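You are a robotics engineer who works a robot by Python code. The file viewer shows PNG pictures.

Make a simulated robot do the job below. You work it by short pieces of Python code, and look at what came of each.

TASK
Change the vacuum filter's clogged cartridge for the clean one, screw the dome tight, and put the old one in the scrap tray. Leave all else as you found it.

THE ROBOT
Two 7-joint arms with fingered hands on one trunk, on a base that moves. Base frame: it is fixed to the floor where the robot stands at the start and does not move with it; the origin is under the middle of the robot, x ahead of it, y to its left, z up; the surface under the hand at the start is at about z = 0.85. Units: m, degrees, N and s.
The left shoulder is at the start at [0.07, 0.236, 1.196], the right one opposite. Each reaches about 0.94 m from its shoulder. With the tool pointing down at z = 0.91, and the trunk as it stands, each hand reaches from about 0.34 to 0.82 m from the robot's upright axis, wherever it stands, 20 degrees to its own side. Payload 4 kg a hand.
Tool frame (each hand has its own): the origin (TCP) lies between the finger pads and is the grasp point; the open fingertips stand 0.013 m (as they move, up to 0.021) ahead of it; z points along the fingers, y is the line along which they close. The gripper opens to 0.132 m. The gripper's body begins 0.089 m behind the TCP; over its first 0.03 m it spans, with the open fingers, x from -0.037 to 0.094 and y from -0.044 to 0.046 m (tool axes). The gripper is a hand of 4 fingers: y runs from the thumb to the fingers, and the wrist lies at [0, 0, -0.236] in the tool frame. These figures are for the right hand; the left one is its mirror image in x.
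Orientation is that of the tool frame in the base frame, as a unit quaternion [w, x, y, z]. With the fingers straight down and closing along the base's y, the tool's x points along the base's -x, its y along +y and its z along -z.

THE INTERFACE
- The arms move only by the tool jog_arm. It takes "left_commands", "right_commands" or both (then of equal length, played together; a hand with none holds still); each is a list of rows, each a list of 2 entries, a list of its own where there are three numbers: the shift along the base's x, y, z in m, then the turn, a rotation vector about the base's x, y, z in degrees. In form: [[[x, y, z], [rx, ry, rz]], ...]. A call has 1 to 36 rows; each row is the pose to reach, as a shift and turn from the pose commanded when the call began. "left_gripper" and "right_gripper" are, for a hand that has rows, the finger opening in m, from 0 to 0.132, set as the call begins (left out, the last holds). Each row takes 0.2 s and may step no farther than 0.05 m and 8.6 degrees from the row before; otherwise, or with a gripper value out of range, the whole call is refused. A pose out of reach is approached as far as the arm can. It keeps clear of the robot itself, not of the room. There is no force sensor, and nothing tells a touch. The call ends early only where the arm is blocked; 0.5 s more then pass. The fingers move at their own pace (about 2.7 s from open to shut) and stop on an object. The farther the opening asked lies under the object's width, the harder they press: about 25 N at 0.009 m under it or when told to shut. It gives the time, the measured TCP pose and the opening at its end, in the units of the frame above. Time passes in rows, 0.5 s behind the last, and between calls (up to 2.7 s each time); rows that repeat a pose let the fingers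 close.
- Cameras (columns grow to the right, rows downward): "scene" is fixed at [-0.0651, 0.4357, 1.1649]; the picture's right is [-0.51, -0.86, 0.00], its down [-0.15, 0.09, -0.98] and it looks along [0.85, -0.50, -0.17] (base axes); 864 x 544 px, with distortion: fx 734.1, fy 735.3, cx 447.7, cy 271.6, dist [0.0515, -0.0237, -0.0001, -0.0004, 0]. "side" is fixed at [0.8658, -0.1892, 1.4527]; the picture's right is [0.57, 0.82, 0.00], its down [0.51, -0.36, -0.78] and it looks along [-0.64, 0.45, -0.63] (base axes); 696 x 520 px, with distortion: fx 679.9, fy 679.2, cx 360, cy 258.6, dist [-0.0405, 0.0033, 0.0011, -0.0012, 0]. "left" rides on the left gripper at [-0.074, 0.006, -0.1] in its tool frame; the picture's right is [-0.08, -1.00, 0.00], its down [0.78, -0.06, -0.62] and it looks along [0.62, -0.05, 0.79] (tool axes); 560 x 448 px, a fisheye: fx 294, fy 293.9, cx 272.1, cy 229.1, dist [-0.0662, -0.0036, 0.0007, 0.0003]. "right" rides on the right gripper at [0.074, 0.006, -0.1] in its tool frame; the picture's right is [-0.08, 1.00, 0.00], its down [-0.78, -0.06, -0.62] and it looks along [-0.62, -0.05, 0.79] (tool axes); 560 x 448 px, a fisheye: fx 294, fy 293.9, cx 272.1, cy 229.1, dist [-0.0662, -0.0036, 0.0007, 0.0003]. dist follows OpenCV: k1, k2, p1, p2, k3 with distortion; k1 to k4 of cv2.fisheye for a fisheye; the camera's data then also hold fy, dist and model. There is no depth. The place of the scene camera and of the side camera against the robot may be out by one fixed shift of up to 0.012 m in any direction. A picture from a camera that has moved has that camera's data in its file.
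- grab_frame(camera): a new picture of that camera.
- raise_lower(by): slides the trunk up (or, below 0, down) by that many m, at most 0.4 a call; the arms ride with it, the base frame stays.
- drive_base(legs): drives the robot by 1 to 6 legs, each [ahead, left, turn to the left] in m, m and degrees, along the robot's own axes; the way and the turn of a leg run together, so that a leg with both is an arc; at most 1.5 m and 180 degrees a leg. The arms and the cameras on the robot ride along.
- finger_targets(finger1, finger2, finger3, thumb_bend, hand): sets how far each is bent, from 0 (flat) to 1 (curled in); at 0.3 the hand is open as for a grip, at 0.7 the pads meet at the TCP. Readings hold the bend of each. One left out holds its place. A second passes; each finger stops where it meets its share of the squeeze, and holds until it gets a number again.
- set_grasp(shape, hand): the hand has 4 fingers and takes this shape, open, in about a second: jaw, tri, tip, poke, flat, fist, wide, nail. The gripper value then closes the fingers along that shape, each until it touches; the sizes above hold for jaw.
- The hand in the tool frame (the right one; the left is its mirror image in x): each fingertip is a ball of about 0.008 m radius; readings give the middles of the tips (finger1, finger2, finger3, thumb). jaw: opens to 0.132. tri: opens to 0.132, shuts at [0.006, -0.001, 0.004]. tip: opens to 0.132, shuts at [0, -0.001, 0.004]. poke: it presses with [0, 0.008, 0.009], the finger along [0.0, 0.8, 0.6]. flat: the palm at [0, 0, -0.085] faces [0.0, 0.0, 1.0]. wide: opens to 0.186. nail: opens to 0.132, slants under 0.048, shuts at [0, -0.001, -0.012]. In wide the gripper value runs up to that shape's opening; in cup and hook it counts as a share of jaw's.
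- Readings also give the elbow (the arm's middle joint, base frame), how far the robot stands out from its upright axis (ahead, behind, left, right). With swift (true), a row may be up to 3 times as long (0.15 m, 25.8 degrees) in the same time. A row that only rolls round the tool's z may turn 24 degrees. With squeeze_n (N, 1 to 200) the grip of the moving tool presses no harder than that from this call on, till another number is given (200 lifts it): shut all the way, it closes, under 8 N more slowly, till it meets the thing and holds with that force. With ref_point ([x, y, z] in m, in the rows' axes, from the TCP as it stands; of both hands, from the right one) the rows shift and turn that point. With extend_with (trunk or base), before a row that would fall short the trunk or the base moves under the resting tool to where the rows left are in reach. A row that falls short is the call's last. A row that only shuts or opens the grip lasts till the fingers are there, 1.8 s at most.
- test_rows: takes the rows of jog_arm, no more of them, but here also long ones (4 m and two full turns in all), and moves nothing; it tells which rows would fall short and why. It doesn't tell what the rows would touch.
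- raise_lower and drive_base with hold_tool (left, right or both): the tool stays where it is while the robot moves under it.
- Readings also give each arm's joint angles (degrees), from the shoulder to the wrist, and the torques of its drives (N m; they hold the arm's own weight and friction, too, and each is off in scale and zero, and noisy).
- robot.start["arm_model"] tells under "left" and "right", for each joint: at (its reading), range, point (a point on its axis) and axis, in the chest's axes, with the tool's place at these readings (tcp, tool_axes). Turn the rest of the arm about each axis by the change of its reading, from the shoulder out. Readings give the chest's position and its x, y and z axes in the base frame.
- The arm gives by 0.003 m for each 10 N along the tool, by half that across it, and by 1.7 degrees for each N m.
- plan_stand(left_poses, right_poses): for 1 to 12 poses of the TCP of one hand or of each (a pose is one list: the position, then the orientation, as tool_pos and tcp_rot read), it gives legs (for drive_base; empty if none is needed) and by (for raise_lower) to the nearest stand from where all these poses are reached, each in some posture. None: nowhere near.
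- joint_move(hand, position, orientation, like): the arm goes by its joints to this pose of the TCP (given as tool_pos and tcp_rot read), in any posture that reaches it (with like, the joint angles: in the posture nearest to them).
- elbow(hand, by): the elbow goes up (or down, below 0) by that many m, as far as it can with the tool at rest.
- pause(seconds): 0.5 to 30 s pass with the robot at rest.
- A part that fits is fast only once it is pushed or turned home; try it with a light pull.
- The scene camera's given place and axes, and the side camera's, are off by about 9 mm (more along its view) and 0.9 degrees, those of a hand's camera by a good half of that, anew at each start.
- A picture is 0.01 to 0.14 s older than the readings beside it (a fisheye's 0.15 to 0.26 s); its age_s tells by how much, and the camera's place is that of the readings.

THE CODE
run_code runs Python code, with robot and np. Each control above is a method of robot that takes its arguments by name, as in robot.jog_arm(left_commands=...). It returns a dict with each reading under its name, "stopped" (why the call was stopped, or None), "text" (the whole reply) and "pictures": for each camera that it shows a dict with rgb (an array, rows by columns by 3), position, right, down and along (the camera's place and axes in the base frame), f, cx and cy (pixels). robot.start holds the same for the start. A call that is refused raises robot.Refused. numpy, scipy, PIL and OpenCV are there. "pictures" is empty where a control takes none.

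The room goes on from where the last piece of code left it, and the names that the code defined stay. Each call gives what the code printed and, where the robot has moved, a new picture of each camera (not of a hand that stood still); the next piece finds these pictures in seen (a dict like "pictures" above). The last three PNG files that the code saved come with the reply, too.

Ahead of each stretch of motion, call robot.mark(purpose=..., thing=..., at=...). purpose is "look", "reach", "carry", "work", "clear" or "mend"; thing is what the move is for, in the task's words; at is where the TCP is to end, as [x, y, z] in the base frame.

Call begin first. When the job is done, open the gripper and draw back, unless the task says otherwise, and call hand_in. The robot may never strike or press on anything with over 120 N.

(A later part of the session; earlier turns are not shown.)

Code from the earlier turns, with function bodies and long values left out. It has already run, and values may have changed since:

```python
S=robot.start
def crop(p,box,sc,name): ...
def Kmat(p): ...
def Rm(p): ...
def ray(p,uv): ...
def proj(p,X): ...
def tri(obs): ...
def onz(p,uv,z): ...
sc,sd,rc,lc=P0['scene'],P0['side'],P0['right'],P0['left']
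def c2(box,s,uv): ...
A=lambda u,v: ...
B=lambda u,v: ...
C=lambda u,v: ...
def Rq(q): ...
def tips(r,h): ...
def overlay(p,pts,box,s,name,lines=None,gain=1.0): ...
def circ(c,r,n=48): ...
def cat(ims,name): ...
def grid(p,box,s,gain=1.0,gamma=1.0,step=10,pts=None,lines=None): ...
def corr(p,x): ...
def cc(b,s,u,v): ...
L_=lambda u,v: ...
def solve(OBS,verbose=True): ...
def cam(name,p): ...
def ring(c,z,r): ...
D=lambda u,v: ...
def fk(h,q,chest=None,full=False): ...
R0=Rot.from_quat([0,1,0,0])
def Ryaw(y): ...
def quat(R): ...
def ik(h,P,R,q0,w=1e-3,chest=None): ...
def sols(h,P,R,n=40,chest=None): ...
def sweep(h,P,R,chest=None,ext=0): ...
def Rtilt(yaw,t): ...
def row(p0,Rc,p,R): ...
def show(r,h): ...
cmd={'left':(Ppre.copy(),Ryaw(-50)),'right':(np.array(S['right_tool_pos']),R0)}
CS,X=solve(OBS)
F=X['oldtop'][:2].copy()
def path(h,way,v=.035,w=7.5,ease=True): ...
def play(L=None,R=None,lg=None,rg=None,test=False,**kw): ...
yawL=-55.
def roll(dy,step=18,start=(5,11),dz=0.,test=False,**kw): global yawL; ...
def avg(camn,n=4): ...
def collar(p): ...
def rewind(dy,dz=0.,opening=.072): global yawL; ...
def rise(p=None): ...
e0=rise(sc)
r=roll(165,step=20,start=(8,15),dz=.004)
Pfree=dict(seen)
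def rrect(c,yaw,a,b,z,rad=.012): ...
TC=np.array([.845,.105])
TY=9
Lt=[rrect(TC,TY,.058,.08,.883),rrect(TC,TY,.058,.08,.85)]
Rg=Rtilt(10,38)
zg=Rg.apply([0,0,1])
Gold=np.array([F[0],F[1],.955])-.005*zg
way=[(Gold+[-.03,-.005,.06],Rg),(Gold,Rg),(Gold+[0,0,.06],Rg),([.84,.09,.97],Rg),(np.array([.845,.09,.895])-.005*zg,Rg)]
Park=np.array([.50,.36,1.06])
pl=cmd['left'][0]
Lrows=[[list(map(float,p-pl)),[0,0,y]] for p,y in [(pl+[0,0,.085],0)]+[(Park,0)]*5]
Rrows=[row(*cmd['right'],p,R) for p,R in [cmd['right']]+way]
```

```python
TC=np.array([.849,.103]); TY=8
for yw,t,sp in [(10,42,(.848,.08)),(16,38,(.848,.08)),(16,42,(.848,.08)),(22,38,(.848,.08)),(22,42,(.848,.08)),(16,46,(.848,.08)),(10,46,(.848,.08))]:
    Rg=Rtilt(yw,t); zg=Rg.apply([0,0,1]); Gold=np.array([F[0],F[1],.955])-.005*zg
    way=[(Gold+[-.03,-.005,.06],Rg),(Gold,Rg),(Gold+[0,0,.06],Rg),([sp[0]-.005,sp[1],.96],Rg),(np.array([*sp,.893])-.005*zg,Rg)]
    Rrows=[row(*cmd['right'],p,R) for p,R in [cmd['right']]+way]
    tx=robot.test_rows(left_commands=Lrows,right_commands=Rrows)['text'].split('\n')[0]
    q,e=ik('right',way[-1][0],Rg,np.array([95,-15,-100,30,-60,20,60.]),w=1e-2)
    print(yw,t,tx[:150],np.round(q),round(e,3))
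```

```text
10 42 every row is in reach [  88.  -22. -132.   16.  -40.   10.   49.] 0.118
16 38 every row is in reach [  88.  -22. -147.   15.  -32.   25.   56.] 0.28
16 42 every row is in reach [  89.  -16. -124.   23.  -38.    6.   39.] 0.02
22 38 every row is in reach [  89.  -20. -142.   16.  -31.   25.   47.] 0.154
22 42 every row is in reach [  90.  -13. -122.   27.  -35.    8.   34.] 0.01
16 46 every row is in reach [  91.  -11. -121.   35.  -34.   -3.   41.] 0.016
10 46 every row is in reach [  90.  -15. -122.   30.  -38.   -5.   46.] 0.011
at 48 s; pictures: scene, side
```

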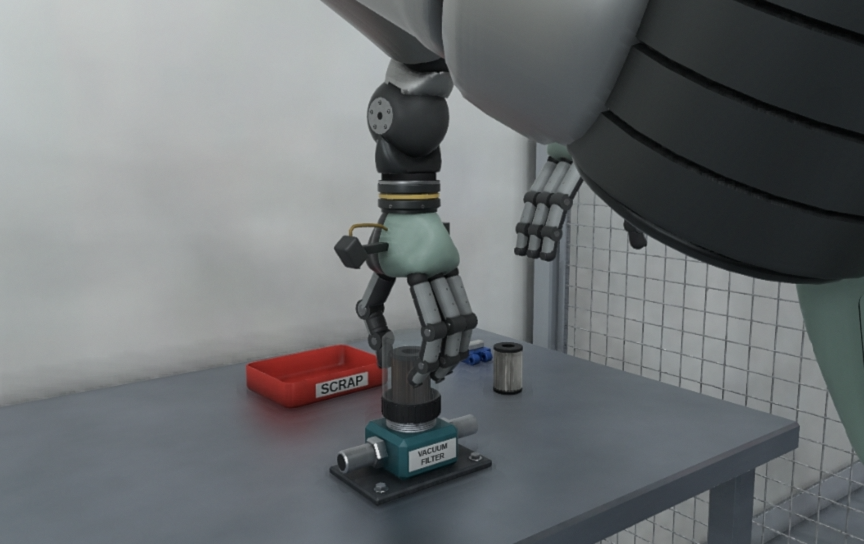

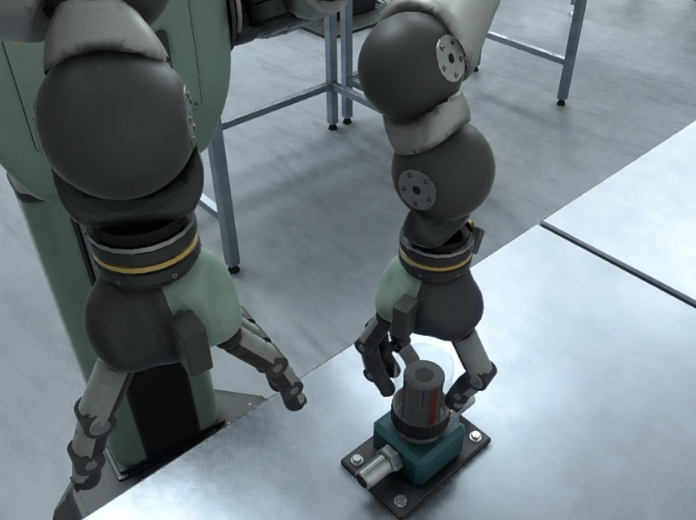

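```python
Rg=Rtilt(16,42); zg=Rg.apply([0,0,1]); Gold=np.array([F[0],F[1],.954])-.005*zg
PreOld=Gold+np.array([-.03,-.009,.05])
pl=cmd['left'][0]
Lp=path('left',[(pl+[0,0,.088],Ryaw(140)),(Park,Ryaw(205))],v=.032,w=7.3)
Rp=[cmd['right']]*8+path('right',[(PreOld,Rg)],v=.035,w=7)
print(len(Lp),len(Rp)); print([np.round(p,3).tolist() for p,_ in Lp])
tx=play(L=Lp,R=Rp,test=True); print(tx)
if tx.startswith('every'):
    robot.mark(purpose='carry',thing='dome',at=[float(v) for v in Park])
    r=play(L=Lp,R=Rp,rg=.075); yawL=205.
```

```text
15 16
[[0.549, 0.117, 0.974], [0.549, 0.117, 0.995], [0.549, 0.117, 1.015], [0.549, 0.117, 1.035], [0.548, 0.123, 1.051], [0.542, 0.149, 1.052], [0.537, 0.175, 1.053], [0.532, 0.201, 1.054], [0.527, 0.227, 1.055], [0.521, 0.253, 1.056], [0.516, 0.279, 1.057], [0.511, 0.305, 1.058], [0.506, 0.331, 1.059], [0.502, 0.351, 1.06], [0.5, 0.36, 1.06]]
every row is in reach
left fingertips at the last pose, as now bent (base frame): [[0.49, 0.327, 1.054], [0.514, 0.329, 1.055], [0.532, 0.346, 1.055], [0.485, 0.392, 1.057]]
right fingertips at the last pose, as now bent (base frame): [[0.482, 0.174, 0.989], [0.498, 0.178, 1.005], [0.515, 0.183, 1.02], [0.539, 0.035, 1.005]]
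t 52.7 left pos [0.5013, 0.3619, 1.0603] yaw -155.2 z [-0.004  0.001 -1.   ] w 0.046 stop None
   q [143.4, 48.8, -134.8, 102.1, -83.1, 31.2, 66.7] tau [16.05, -9.93, 5.75, -2.95, 0.1, 0.03, -0.04] bend [0.59, 0.54, 0.59, 0.54]
t 52.7 right pos [0.515, 0.1068, 1.0074] yaw 16.1 z [ 0.645  0.187 -0.741] w 0.0755 stop None
   q [125.4, -2.7, -109.6, 115.1, -64.7, -18.1, 102.3] tau [14.66, 2.64, 5.57, -7.48, -0.56, -0.73, 0.31] bend [0.47, 0.47, 0.47, 0.47]
at 53 s; pictures: scene, right, left, side
```

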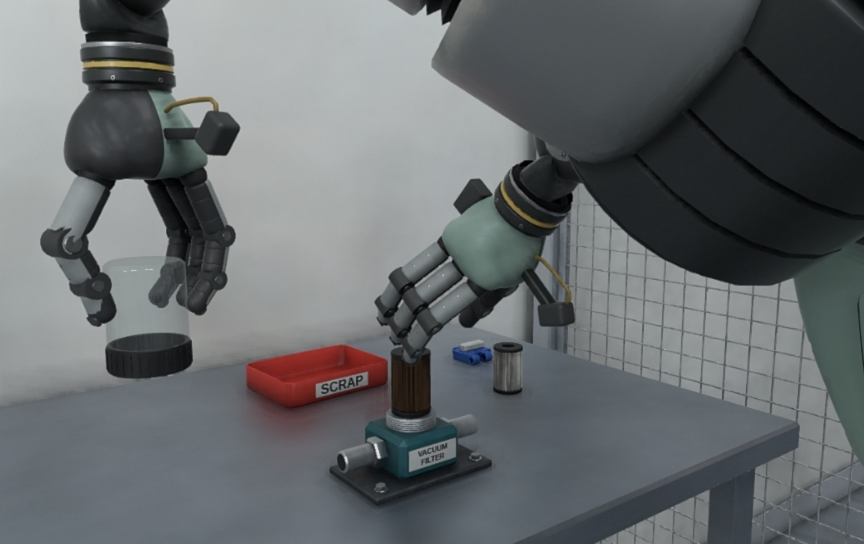

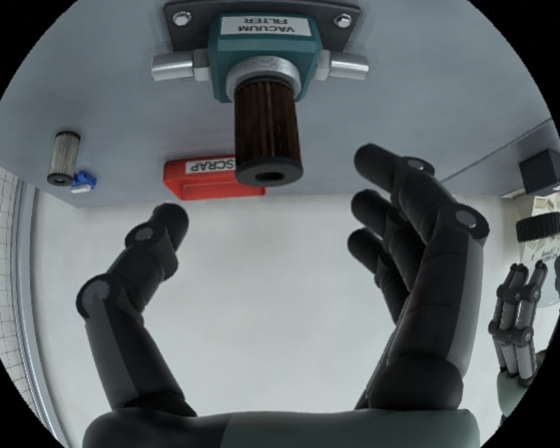

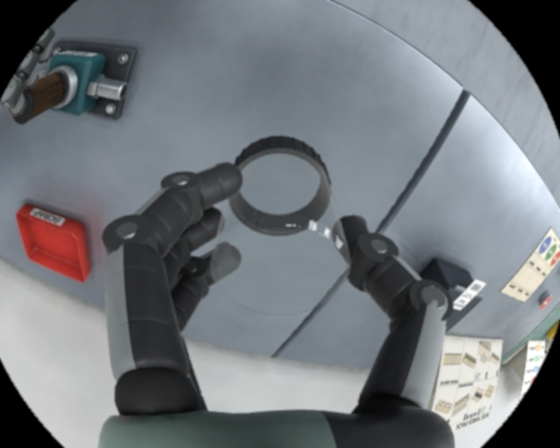

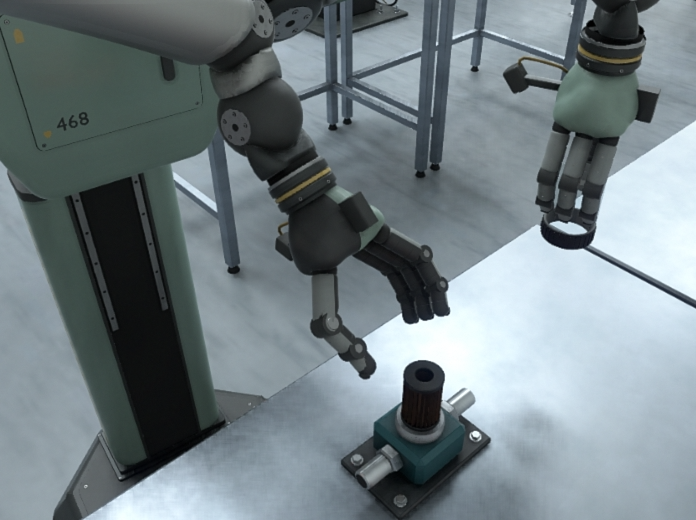

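```python
r2=r; P2=dict(seen); T2=tips(r2,'right')
Ls=[ring(F,.9735,.0198),ring(F,.9735,.009),ring(F,.9125,.0198),ring(F,.9125,.025),ring(F,.900,.025)]
grid(cam('right',P2['right']),(140,0,380,210),5,gamma=.7,lines=Ls,pts=[X['b--'],X['b-+'],X['pipe-'],X['pipe+']],step=20).save('a.png')
cat([grid(cam('scene',P2['scene']),(370,330,460,450),8,gamma=.7,lines=Ls,pts=T2),grid(cam('side',P2['side']),(380,340,470,460),8,gamma=.8,lines=Ls)],'b.png')
cat([grid(cam('right',P2['right']),(30,115,110,200),8,gamma=.7,lines=[ring(X['cleantop'],.9112,.0198),ring(X['cleantop'],.85,.0198)]),grid(cam('side',P2['side']),(330,270,460,390),6,gamma=.7,pts=T2)],'c.png')
```

```text
at 53 s; pictures: a.png, b.png, c.png
```

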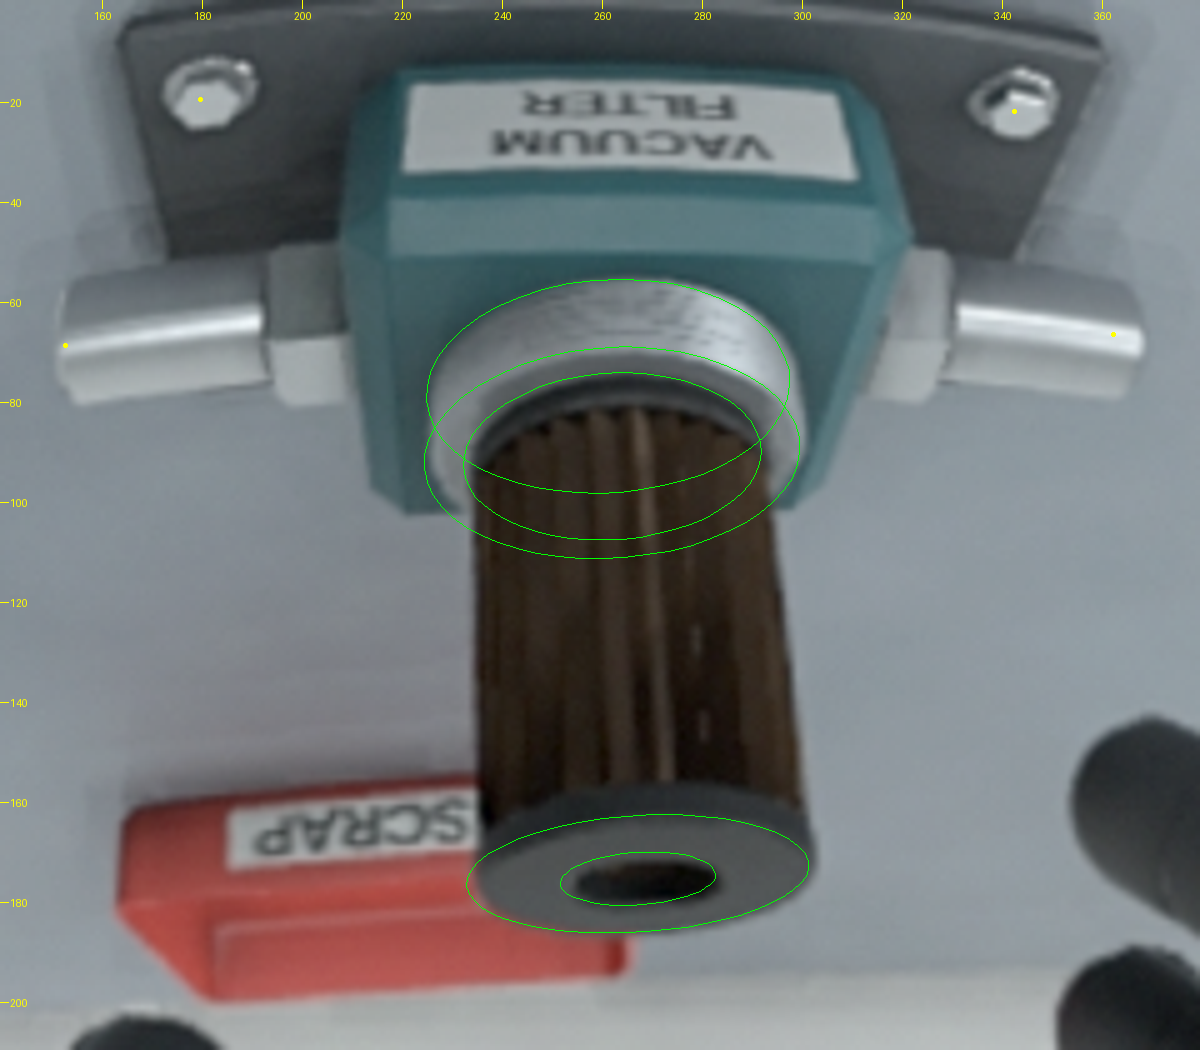

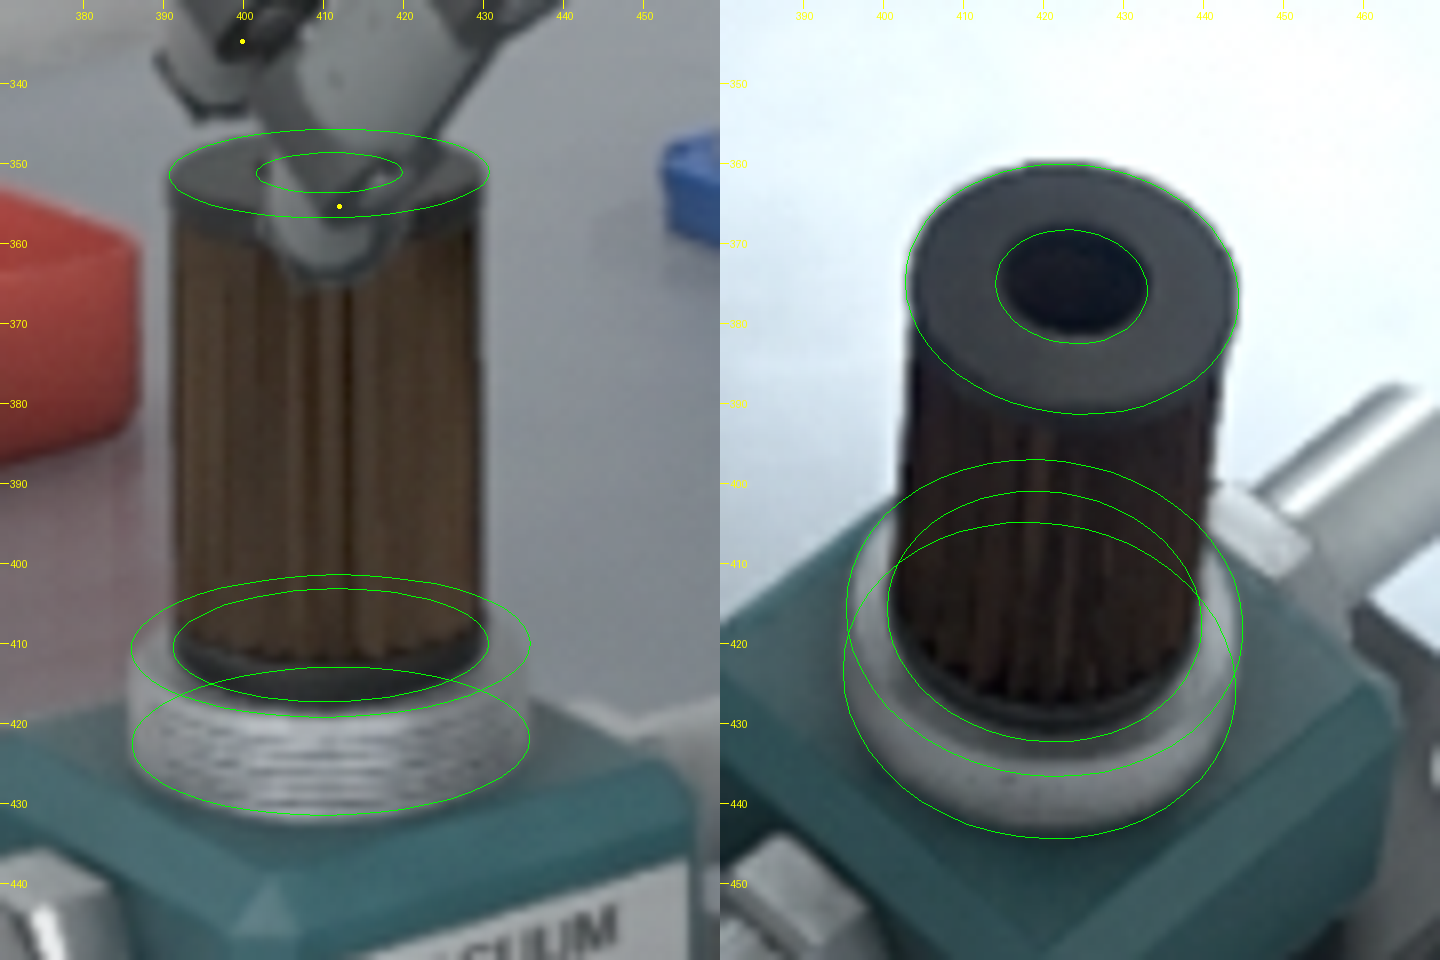

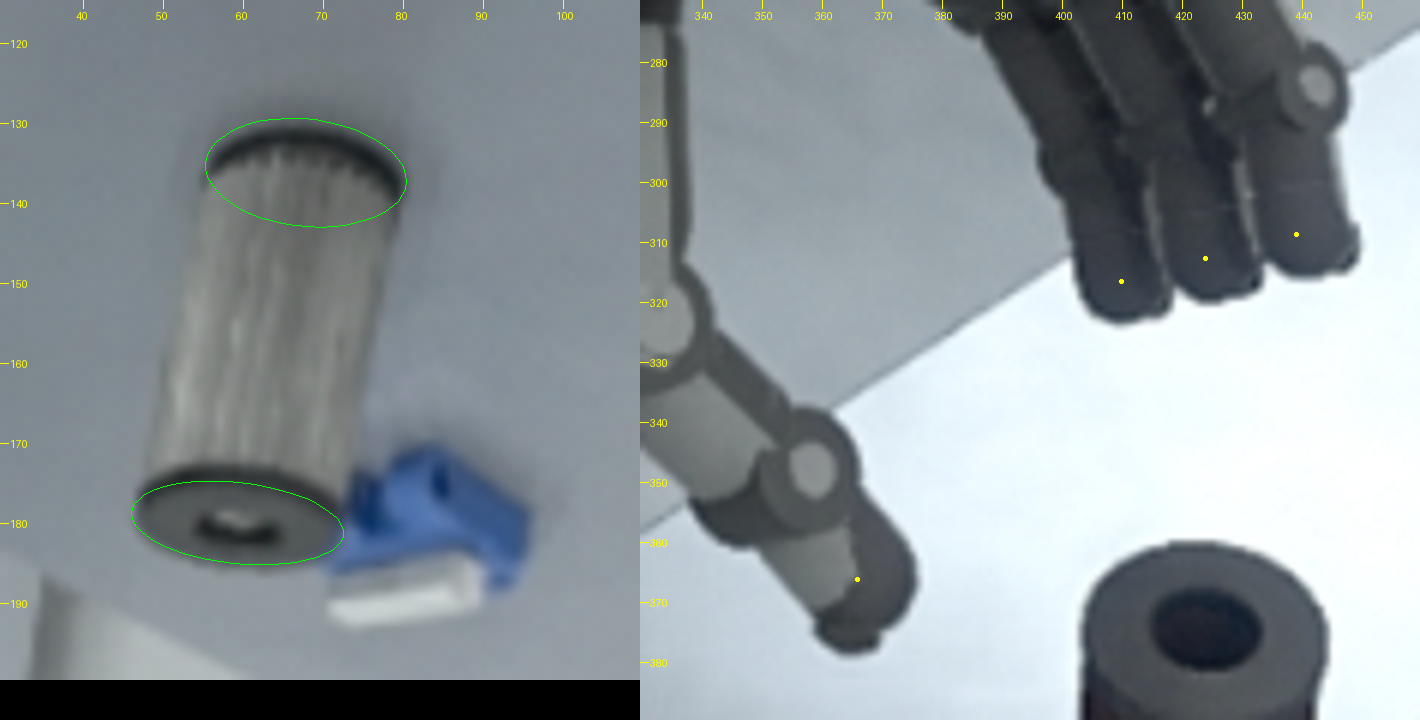

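```python
robot.mark(purpose='reach',thing='clogged cartridge',at=[float(v) for v in Gold])
r=play(R=path('right',[(Gold,Rg)],v=.022),rg=.06)
r=play(R=[cmd['right']]*2,rg=.030); print(r['right_fingertips'])
```

```text
t 54.1 right pos [0.545, 0.1151, 0.9579] yaw 16.1 z [ 0.645  0.187 -0.741] w 0.0586 stop None
   q [119.3, -5.1, -115.5, 108.7, -59.7, -22.8, 97.4] tau [15.93, 2.83, 5.64, -6.11, -0.3, -0.91, 0.34] bend [0.52, 0.52, 0.52, 0.52]
t 55.8 right pos [0.5447, 0.1147, 0.9583] yaw 16.1 z [ 0.645  0.187 -0.741] w 0.0316 stop None
   q [119.4, -5.0, -115.4, 108.8, -59.7, -22.7, 97.4] tau [16.03, 0.81, 5.75, -6.76, -0.15, -0.76, 0.34] bend [0.63, 0.59, 0.62, 0.61]
[[0.0231, 0.0204, 0.0037], [-0.0007, 0.0267, 0.0053], [-0.0228, 0.0222, 0.0053], [-0.0006, -0.0233, 0.0032]]
at 56 s; pictures: scene, right, side
```

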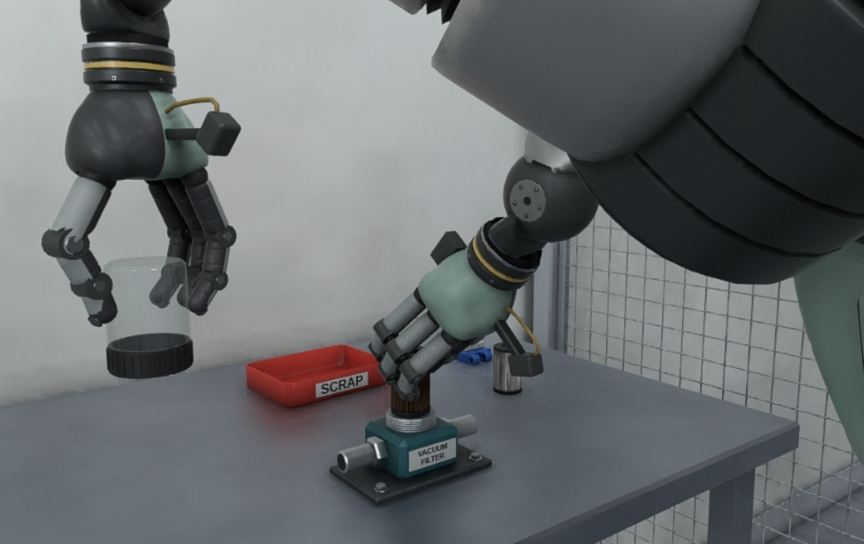

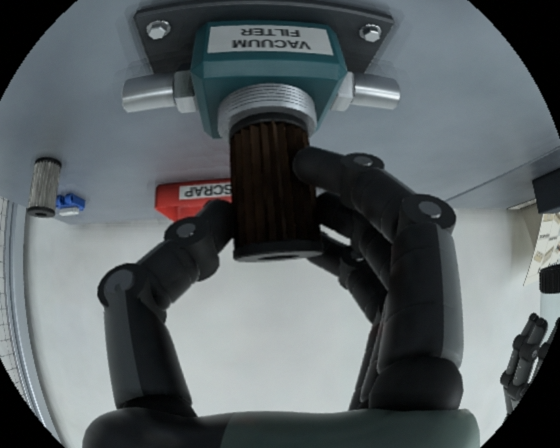

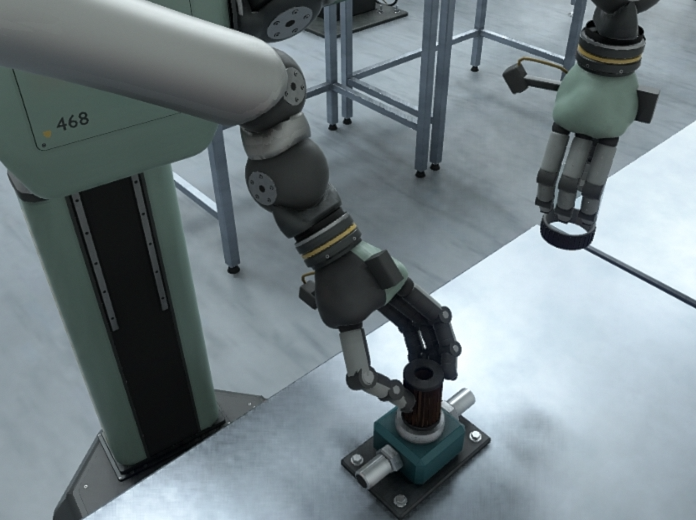

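```python
P3=dict(seen); r3=r
Tray=np.array([.849,.086,.853+(.954-.9115)])-.005*zg
robot.mark(purpose='carry',thing='clogged cartridge',at=[float(v) for v in Tray])
r=play(R=[(Gold+[0,0,d],Rg) for d in (.003,.008,.015,.024,.035,.047,.056,.06)]); print(r['right_fingertips'])
```

```text
t 57.9 right pos [0.5446, 0.1158, 1.0187] yaw 16.1 z [ 0.645  0.187 -0.741] w 0.0307 stop None
   q [125.2, -2.2, -110.3, 109.2, -62.3, -15.7, 96.1] tau [15.72, 2.11, 5.5, -7.7, -0.42, -0.97, 0.37] bend [0.62, 0.59, 0.61, 0.61]
[[0.0227, 0.0225, 0.005], [-0.0002, 0.0258, 0.0065], [-0.0228, 0.0231, 0.0054], [0.0005, -0.025, 0.0045]]
at 58 s; pictures: scene, right, side
```

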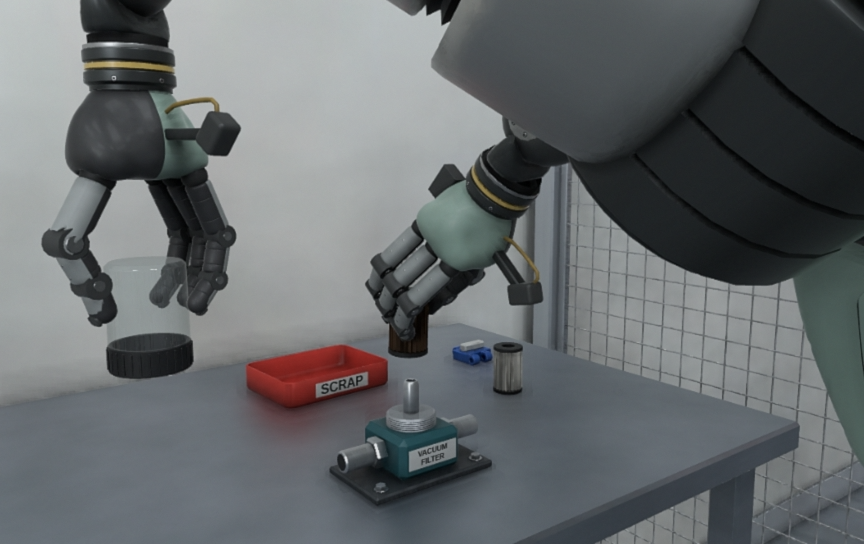

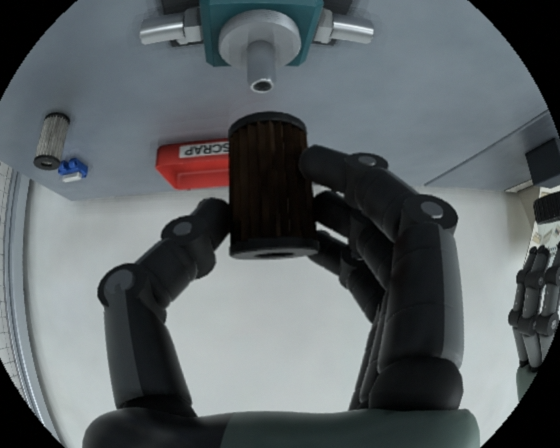

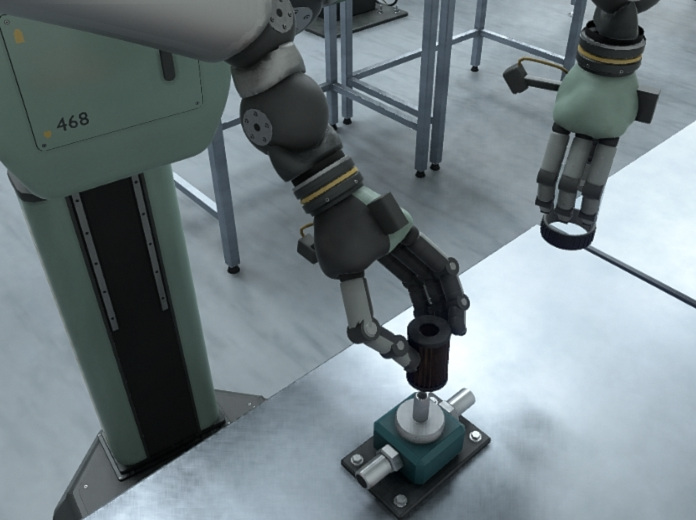

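```python
P4=dict(seen); r4=r
mid=path('right',[([.74,.10,1.01],Rg),([.82,.087,.975],Rg),(Tray+[0,0,.045],Rg)],v=.04,ease=False)
mid=[(cmd['right'][0]+[.015,-.001,0],Rg)]+mid
Rp=mid+[(Tray+[0,0,d],Rg) for d in (.025,.012,.004,0)]
tx=play(R=Rp,test=True); print(tx)
if tx.startswith('every'): r=play(R=Rp); print(r['right_fingertips'])
```

```text
every row is in reach
right fingertips at the last pose, as now bent (base frame): [[0.827, 0.102, 0.881], [0.842, 0.11, 0.895], [0.859, 0.112, 0.912], [0.855, 0.061, 0.897]]
t 61.2 right pos [0.8463, 0.0877, 0.9006] yaw 16.2 z [ 0.646  0.188 -0.74 ] w 0.0302 stop None
   q [91.6, -16.3, -128.6, 26.4, -36.5, 7.7, 45.5] tau [22.24, -4.16, 2.75, -8.93, 0.49, -0.28, 0.39] bend [0.62, 0.59, 0.61, 0.61]
[[0.0233, 0.0222, 0.0046], [-0.0002, 0.0258, 0.0065], [-0.023, 0.0238, 0.006], [0.0005, -0.025, 0.0045]]
at 61 s; pictures: scene, right, side
```

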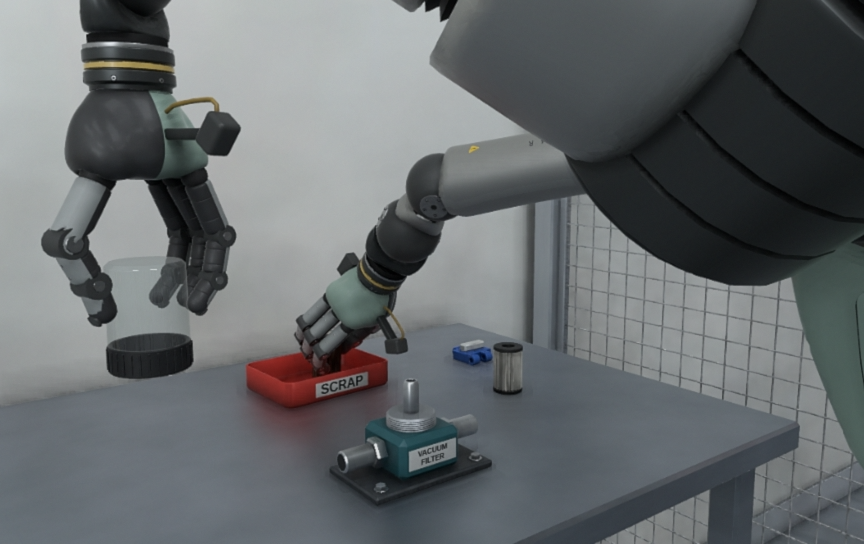

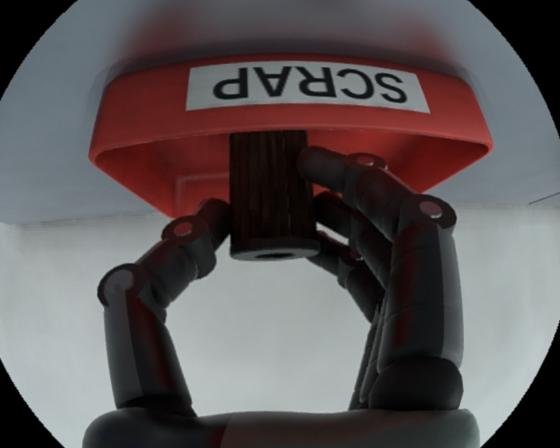

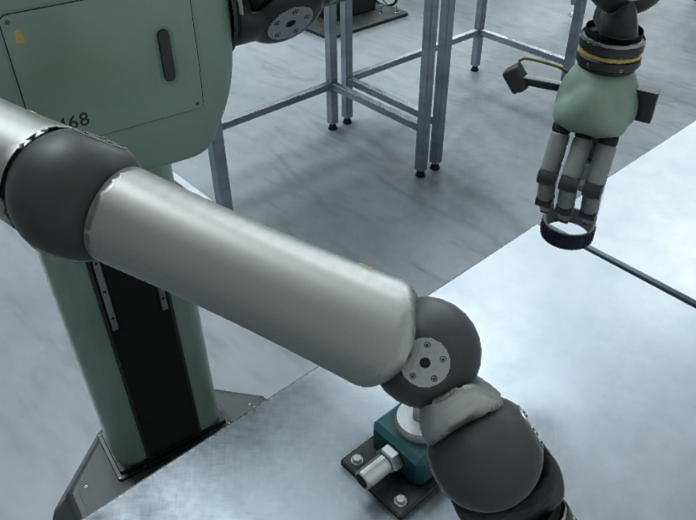

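```python
Cn=X['cleantop'][:2].copy(); Rv=Ryaw(16)
PreC=np.array([Cn[0],Cn[1],.965])
save=cmd['right']
cmd['right']=(Tray+[0,0,-.001],Rg)
Rp=path('right',[(Tray+[-.018,-.005,.062],Rg),([.76,-.04,.985],Rtilt(16,20)),(PreC,Rv)],v=.032,w=7)
cmd['right']=save
tx=play(R=Rp,test=True); print(tx)
if tx.startswith('every'):
    robot.mark(purpose='clear',thing='clogged cartridge',at=[float(v) for v in Tray+[-.018,-.005,.062]])
    r=play(R=[(Tray+[0,0,-.001],Rg)]*2,rg=.062)
    robot.mark(purpose='reach',thing='clean cartridge',at=[float(Cn[0]),float(Cn[1]),.898])
    r=play(R=Rp,rg=.07)
```

```text
every row is in reach
right fingertips at the last pose, as now bent (base frame): [[0.675, -0.097, 0.961], [0.695, -0.086, 0.96], [0.718, -0.083, 0.96], [0.709, -0.135, 0.962]]
t 62.1 right pos [0.8471, 0.0857, 0.8992] yaw 15.9 z [ 0.645  0.184 -0.741] w 0.0353 stop None
   q [91.3, -16.5, -128.8, 25.6, -36.4, 8.1, 45.4] tau [22.83, -5.01, 2.73, -8.96, 0.96, -0.58, 0.32] bend [0.6, 0.57, 0.59, 0.59]
t 65.8 right pos [0.7026, -0.1089, 0.9649] yaw 16.2 z [ 0.001 -0.004 -1.   ] w 0.0683 stop None
   q [108.5, -4.5, -136.6, 37.7, -73.8, 48.4, 25.4] tau [23.74, -1.97, 2.71, -9.95, -0.23, 0.03, 0.34] bend [0.49, 0.49, 0.49, 0.5]
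at 66 s; pictures: scene, right, side
```

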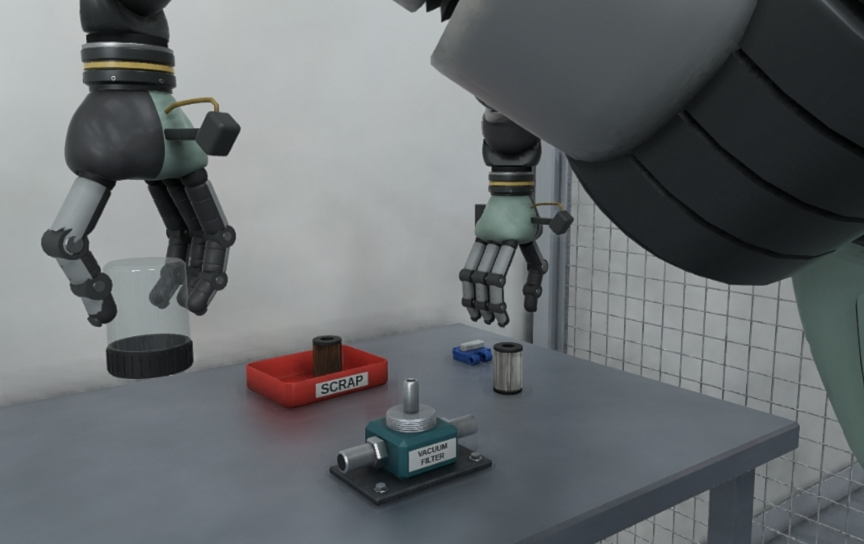

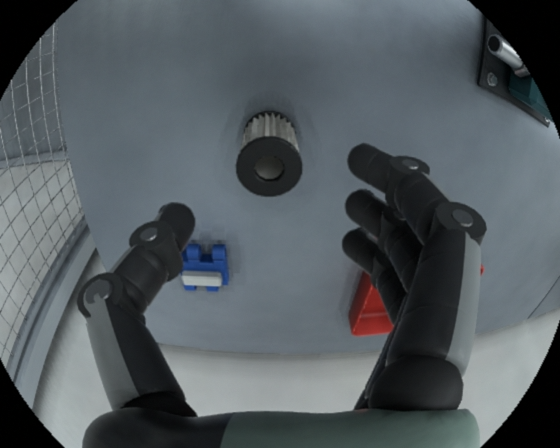

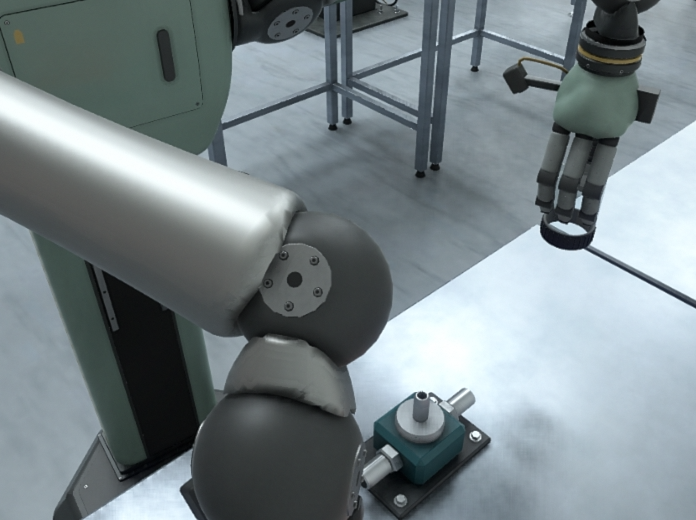

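```python
P5=dict(seen); r5=r
Lc=[ring(Cn,.9112,.0195),ring(Cn,.9112,.009),ring(Cn,.85,.0195)]
grid(cam('right',P5['right']),(220,95,320,205),8,gamma=.7,lines=Lc).save('a.png')
Ls=[ring(F,.9415,.0075),ring(F,.9115,.0075),ring(F,.9115,.025)]
cat([grid(cam('scene',P5['scene']),(380,370,440,435),9,gamma=.8,lines=Ls),grid(cam('side',P5['side']),(390,383,450,448),9,gamma=.9,lines=Ls),grid(cam('right',P4['right']),(215,5,310,100),6,gamma=.8,lines=Ls)],'b.png')
```

```text
at 66 s; pictures: a.png, b.png
```

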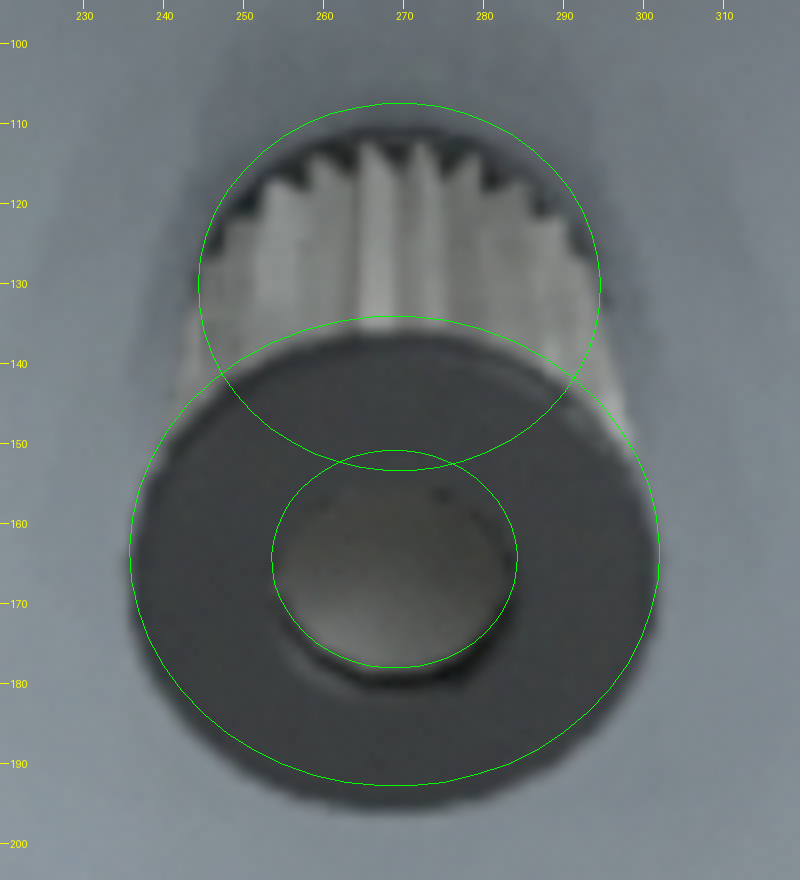

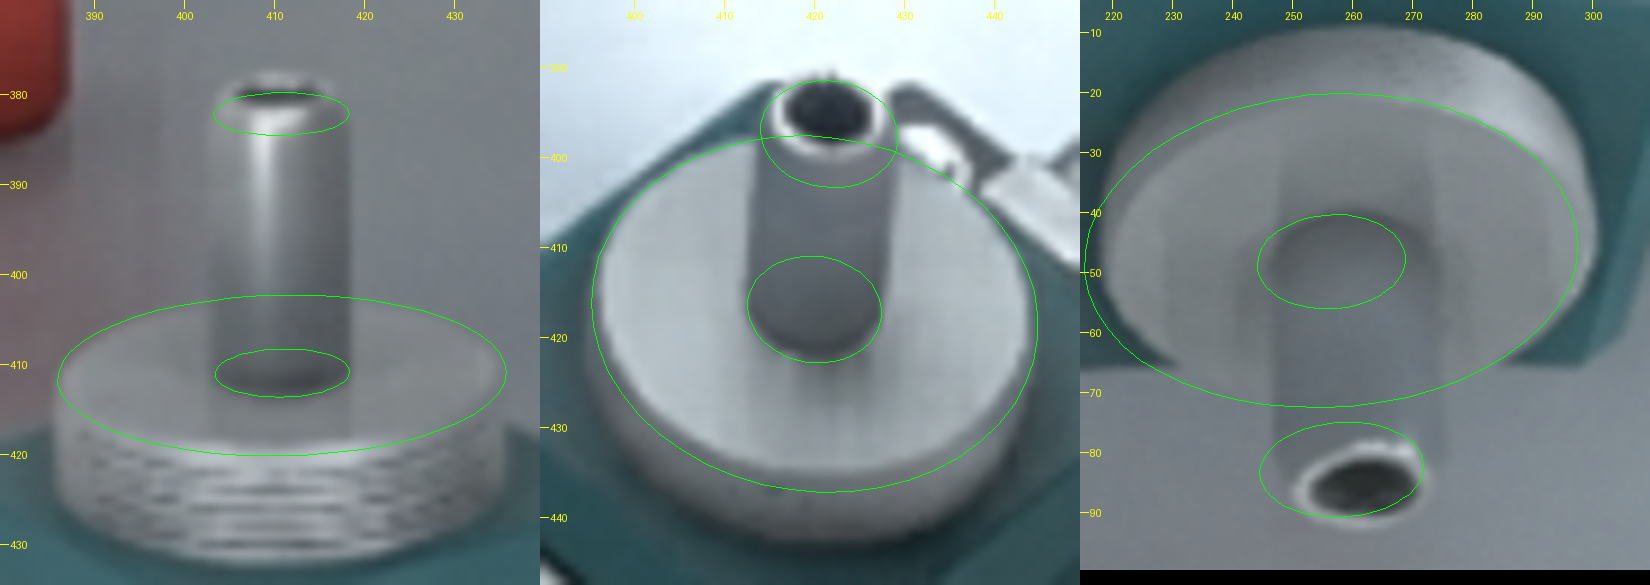

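```python
pc=onz(cam('right',P5['right']),(268.8,166.8),.9115); print(pc)
Gc=np.array([pc[0],pc[1]-.0003,.898])
r=play(R=path('right',[(Gc,Rv)],v=.024),rg=.06)
r=play(R=[cmd['right']]*2,rg=0.0,squeeze_n=16); print(r['right_fingertips'])
```

```text
[ 0.70369883 -0.11011794  0.9115    ]
t 67.7 right pos [0.7017, -0.1119, 0.8981] yaw 16.2 z [ 0.    -0.002 -1.   ] w 0.06 stop None
   q [102.4, -2.3, -132.6, 39.3, -69.9, 40.4, 28.2] tau [23.41, -2.91, 3.14, -8.83, -0.3, -0.02, 0.3] bend [0.52, 0.52, 0.52, 0.52]
t 69.6 right pos [0.7015, -0.1117, 0.8979] yaw 16.2 z [ 0.    -0.002 -1.   ] w 0.0302 stop None
   q [102.3, -2.3, -132.6, 39.3, -69.9, 40.4, 28.2] tau [23.07, -3.25, 3.11, -9.16, -0.25, -0.15, 0.33] bend [0.66, 0.6, 0.65, 0.58]
[[0.0232, 0.0149, 0.0054], [0.0001, 0.0235, 0.0052], [-0.0233, 0.0158, 0.0055], [0.0002, -0.0295, 0.0031]]
at 70 s; pictures: scene, right, side
```

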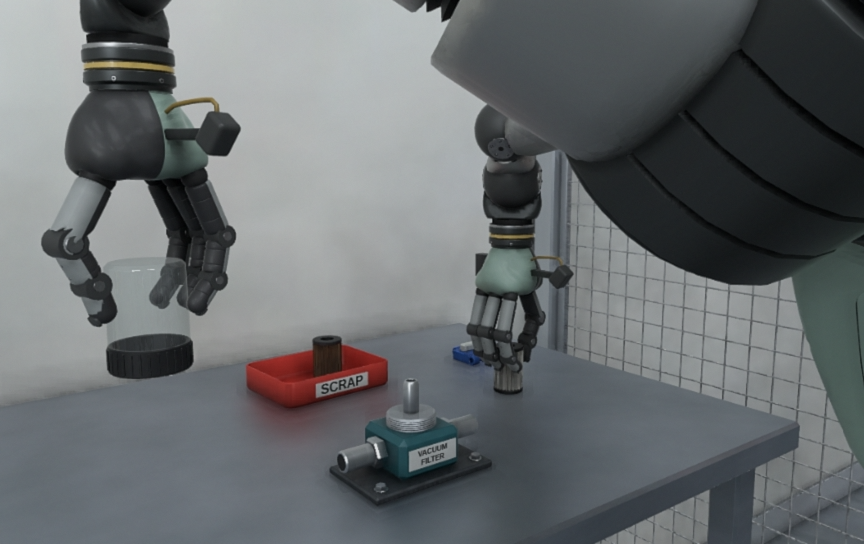

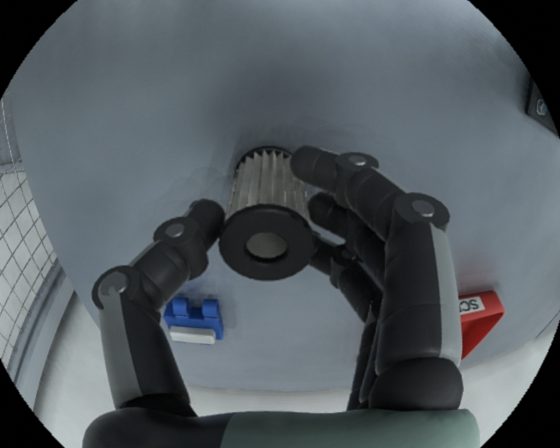

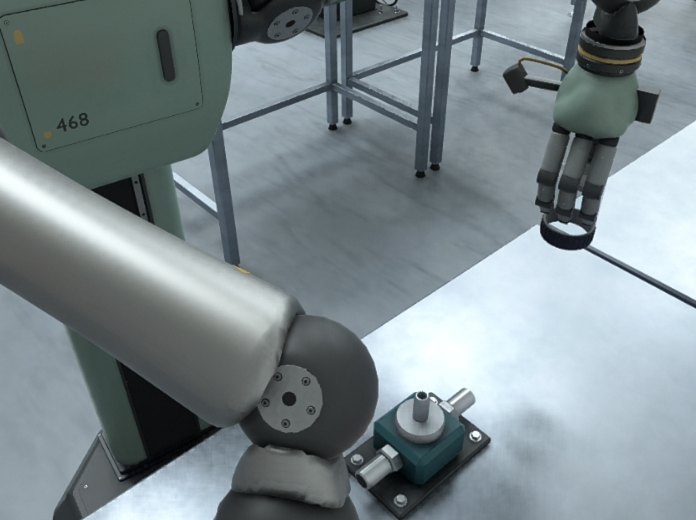

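```python
P6=dict(seen); r6=r
off=Rv.apply([0,-.003,0])
Hov=np.array([F[0]-off[0],F[1]-off[1],1.0])
Rp=path('right',[(Gc+[0,0,.035],Rv),([.63,0.0,1.005],Rv),(Hov+[.008,-.012,.008],Rv),(Hov,Rv)],v=.035)
tx=play(R=Rp,test=True); print(tx); print([np.round(p,3).tolist() for p,_ in Rp])
if tx.startswith('every'):
    robot.mark(purpose='carry',thing='clean cartridge',at=[float(Hov[0]),float(Hov[1]),.9595])
    r=play(R=Rp); print(r['right_fingertips'])
```

```text
every row is in reach
right fingertips at the last pose, as now bent (base frame): [[0.522, 0.127, 0.996], [0.541, 0.142, 0.996], [0.566, 0.141, 0.996], [0.556, 0.091, 0.998]]
[[0.704, -0.11, 0.915], [0.697, -0.101, 0.939], [0.682, -0.078, 0.954], [0.667, -0.055, 0.969], [0.651, -0.032, 0.984], [0.636, -0.009, 0.999], [0.619, 0.016, 1.005], [0.602, 0.042, 1.006], [0.584, 0.067, 1.007], [0.566, 0.093, 1.008], [0.553, 0.112, 1.005], [0.548, 0.12, 1.0]]
t 73.2 right pos [0.5474, 0.1213, 1.0019] yaw 16.2 z [ 0.    -0.002 -1.   ] w 0.0 stop None
   q [119.5, -15.4, -116.2, 63.3, -72.1, 40.2, 62.2] tau [18.49, 4.75, 4.36, -9.5, -0.27, 0.02, 0.29] bend [0.76, 0.7, 0.76, 0.72]
[[0.0228, -0.0051, 0.0009], [0.0002, 0.0089, 0.006], [-0.0234, -0.0051, 0.0005], [0.0, -0.0044, 0.0015]]
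at 73 s; pictures: scene, right, side
```

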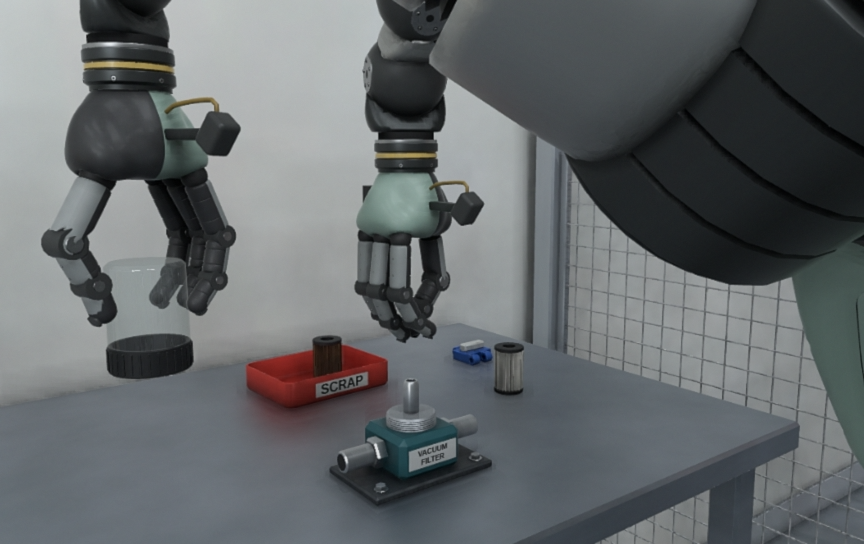

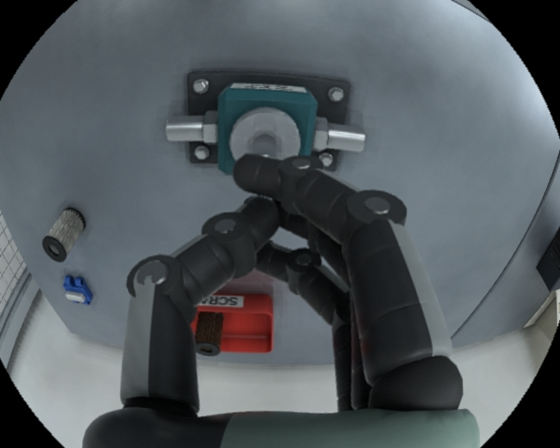

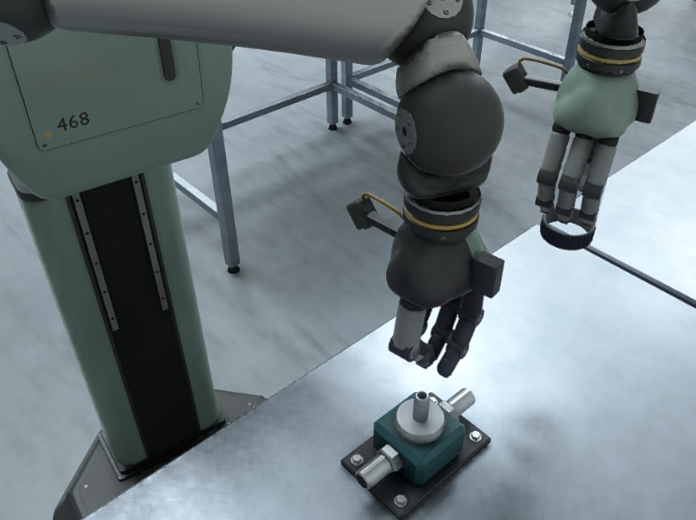

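```python
P7=dict(seen); r7=r
print(r6['text'])
T6=tips(r6,'right'); print(T6)
Lc=[ring(pc,.9115,.0195),ring(pc,.85,.0195),ring(pc,.893,.019)]
grid(cam('right',P6['right']),(170,130,370,300),6,gamma=.55,lines=Lc,pts=T6).save('a.png')
cat([grid(cam('scene',p),(460,310,550,405),6,gamma=.6,lines=Lc[:2],pts=t) for p,t in ((P5['scene'],None),(P6['scene'],T6),(P7['scene'],None))],'b.png')
grid(cam('right',P7['right']),(30,195,110,275),8,gamma=.7,lines=Lc[:2]).save('c.png')
```

```text
time: 69.6
left_tool_pos: [0.5017, 0.3614, 1.0599]
left_tcp_rot: [-0.001, 0.977, 0.215, -0.002]
left_grip_width: 0.0458
left_shape: jaw
left_bend: [0.59, 0.54, 0.59, 0.54]
left_fingertips: [[-0.0229, 0.026, 0.0053], [-0.0003, 0.0346, 0.0044], [0.0231, 0.0259, 0.006], [0.0004, -0.0345, 0.0032]]
left_joint angles: [144.3, 48.4, -136.1, 102.5, -82.1, 31.7, 67.0]
left_joint torques: [15.98, -9.52, 5.53, -2.76, 0.08, 0.01, -0.02]
left_elbow: [0.2298, 0.4805, 1.38]
right_tool_pos: [0.7015, -0.1117, 0.8979]
right_tcp_rot: [0.0, -0.141, 0.99, -0.001]
right_grip_width: 0.0302
right_shape: jaw
right_bend: [0.66, 0.6, 0.65, 0.58]
right_fingertips: [[0.0232, 0.0149, 0.0054], [0.0001, 0.0235, 0.0052], [-0.0233, 0.0158, 0.0055], [0.0002, -0.0295, 0.0031]]
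right_joint angles: [102.3, -2.3, -132.6, 39.3, -69.9, 40.4, 28.2]
right_joint torques: [23.07, -3.25, 3.11, -9.16, -0.25, -0.15, 0.33]
right_elbow: [0.4131, -0.2021, 1.2462]
right joints allow a turn about the tool's z of: [160.0, -210.0]
trunk travel left (down, up): [-0.675, 0.265]
robot x, y, heading: [-0.0002, 0.0003, 0.1]
stands out: [0.757, 0.288, 0.568, 0.302]
chest position: [0.0064, 0.0019, 1.193]
chest axes: [[1.0, 0.0, -0.0042], [0.0, 1.0, -0.0013], [0.0042, 0.0013, 1.0]]
[[ 0.67506416 -0.10388028  0.89247705]
 [ 0.69484459 -0.08917269  0.89265351]
 [ 0.71946396 -0.09003416  0.89236216]
 [ 0.70954479 -0.14008892  0.89485847]]
at 73 s; pictures: a.png, b.png, c.png
```

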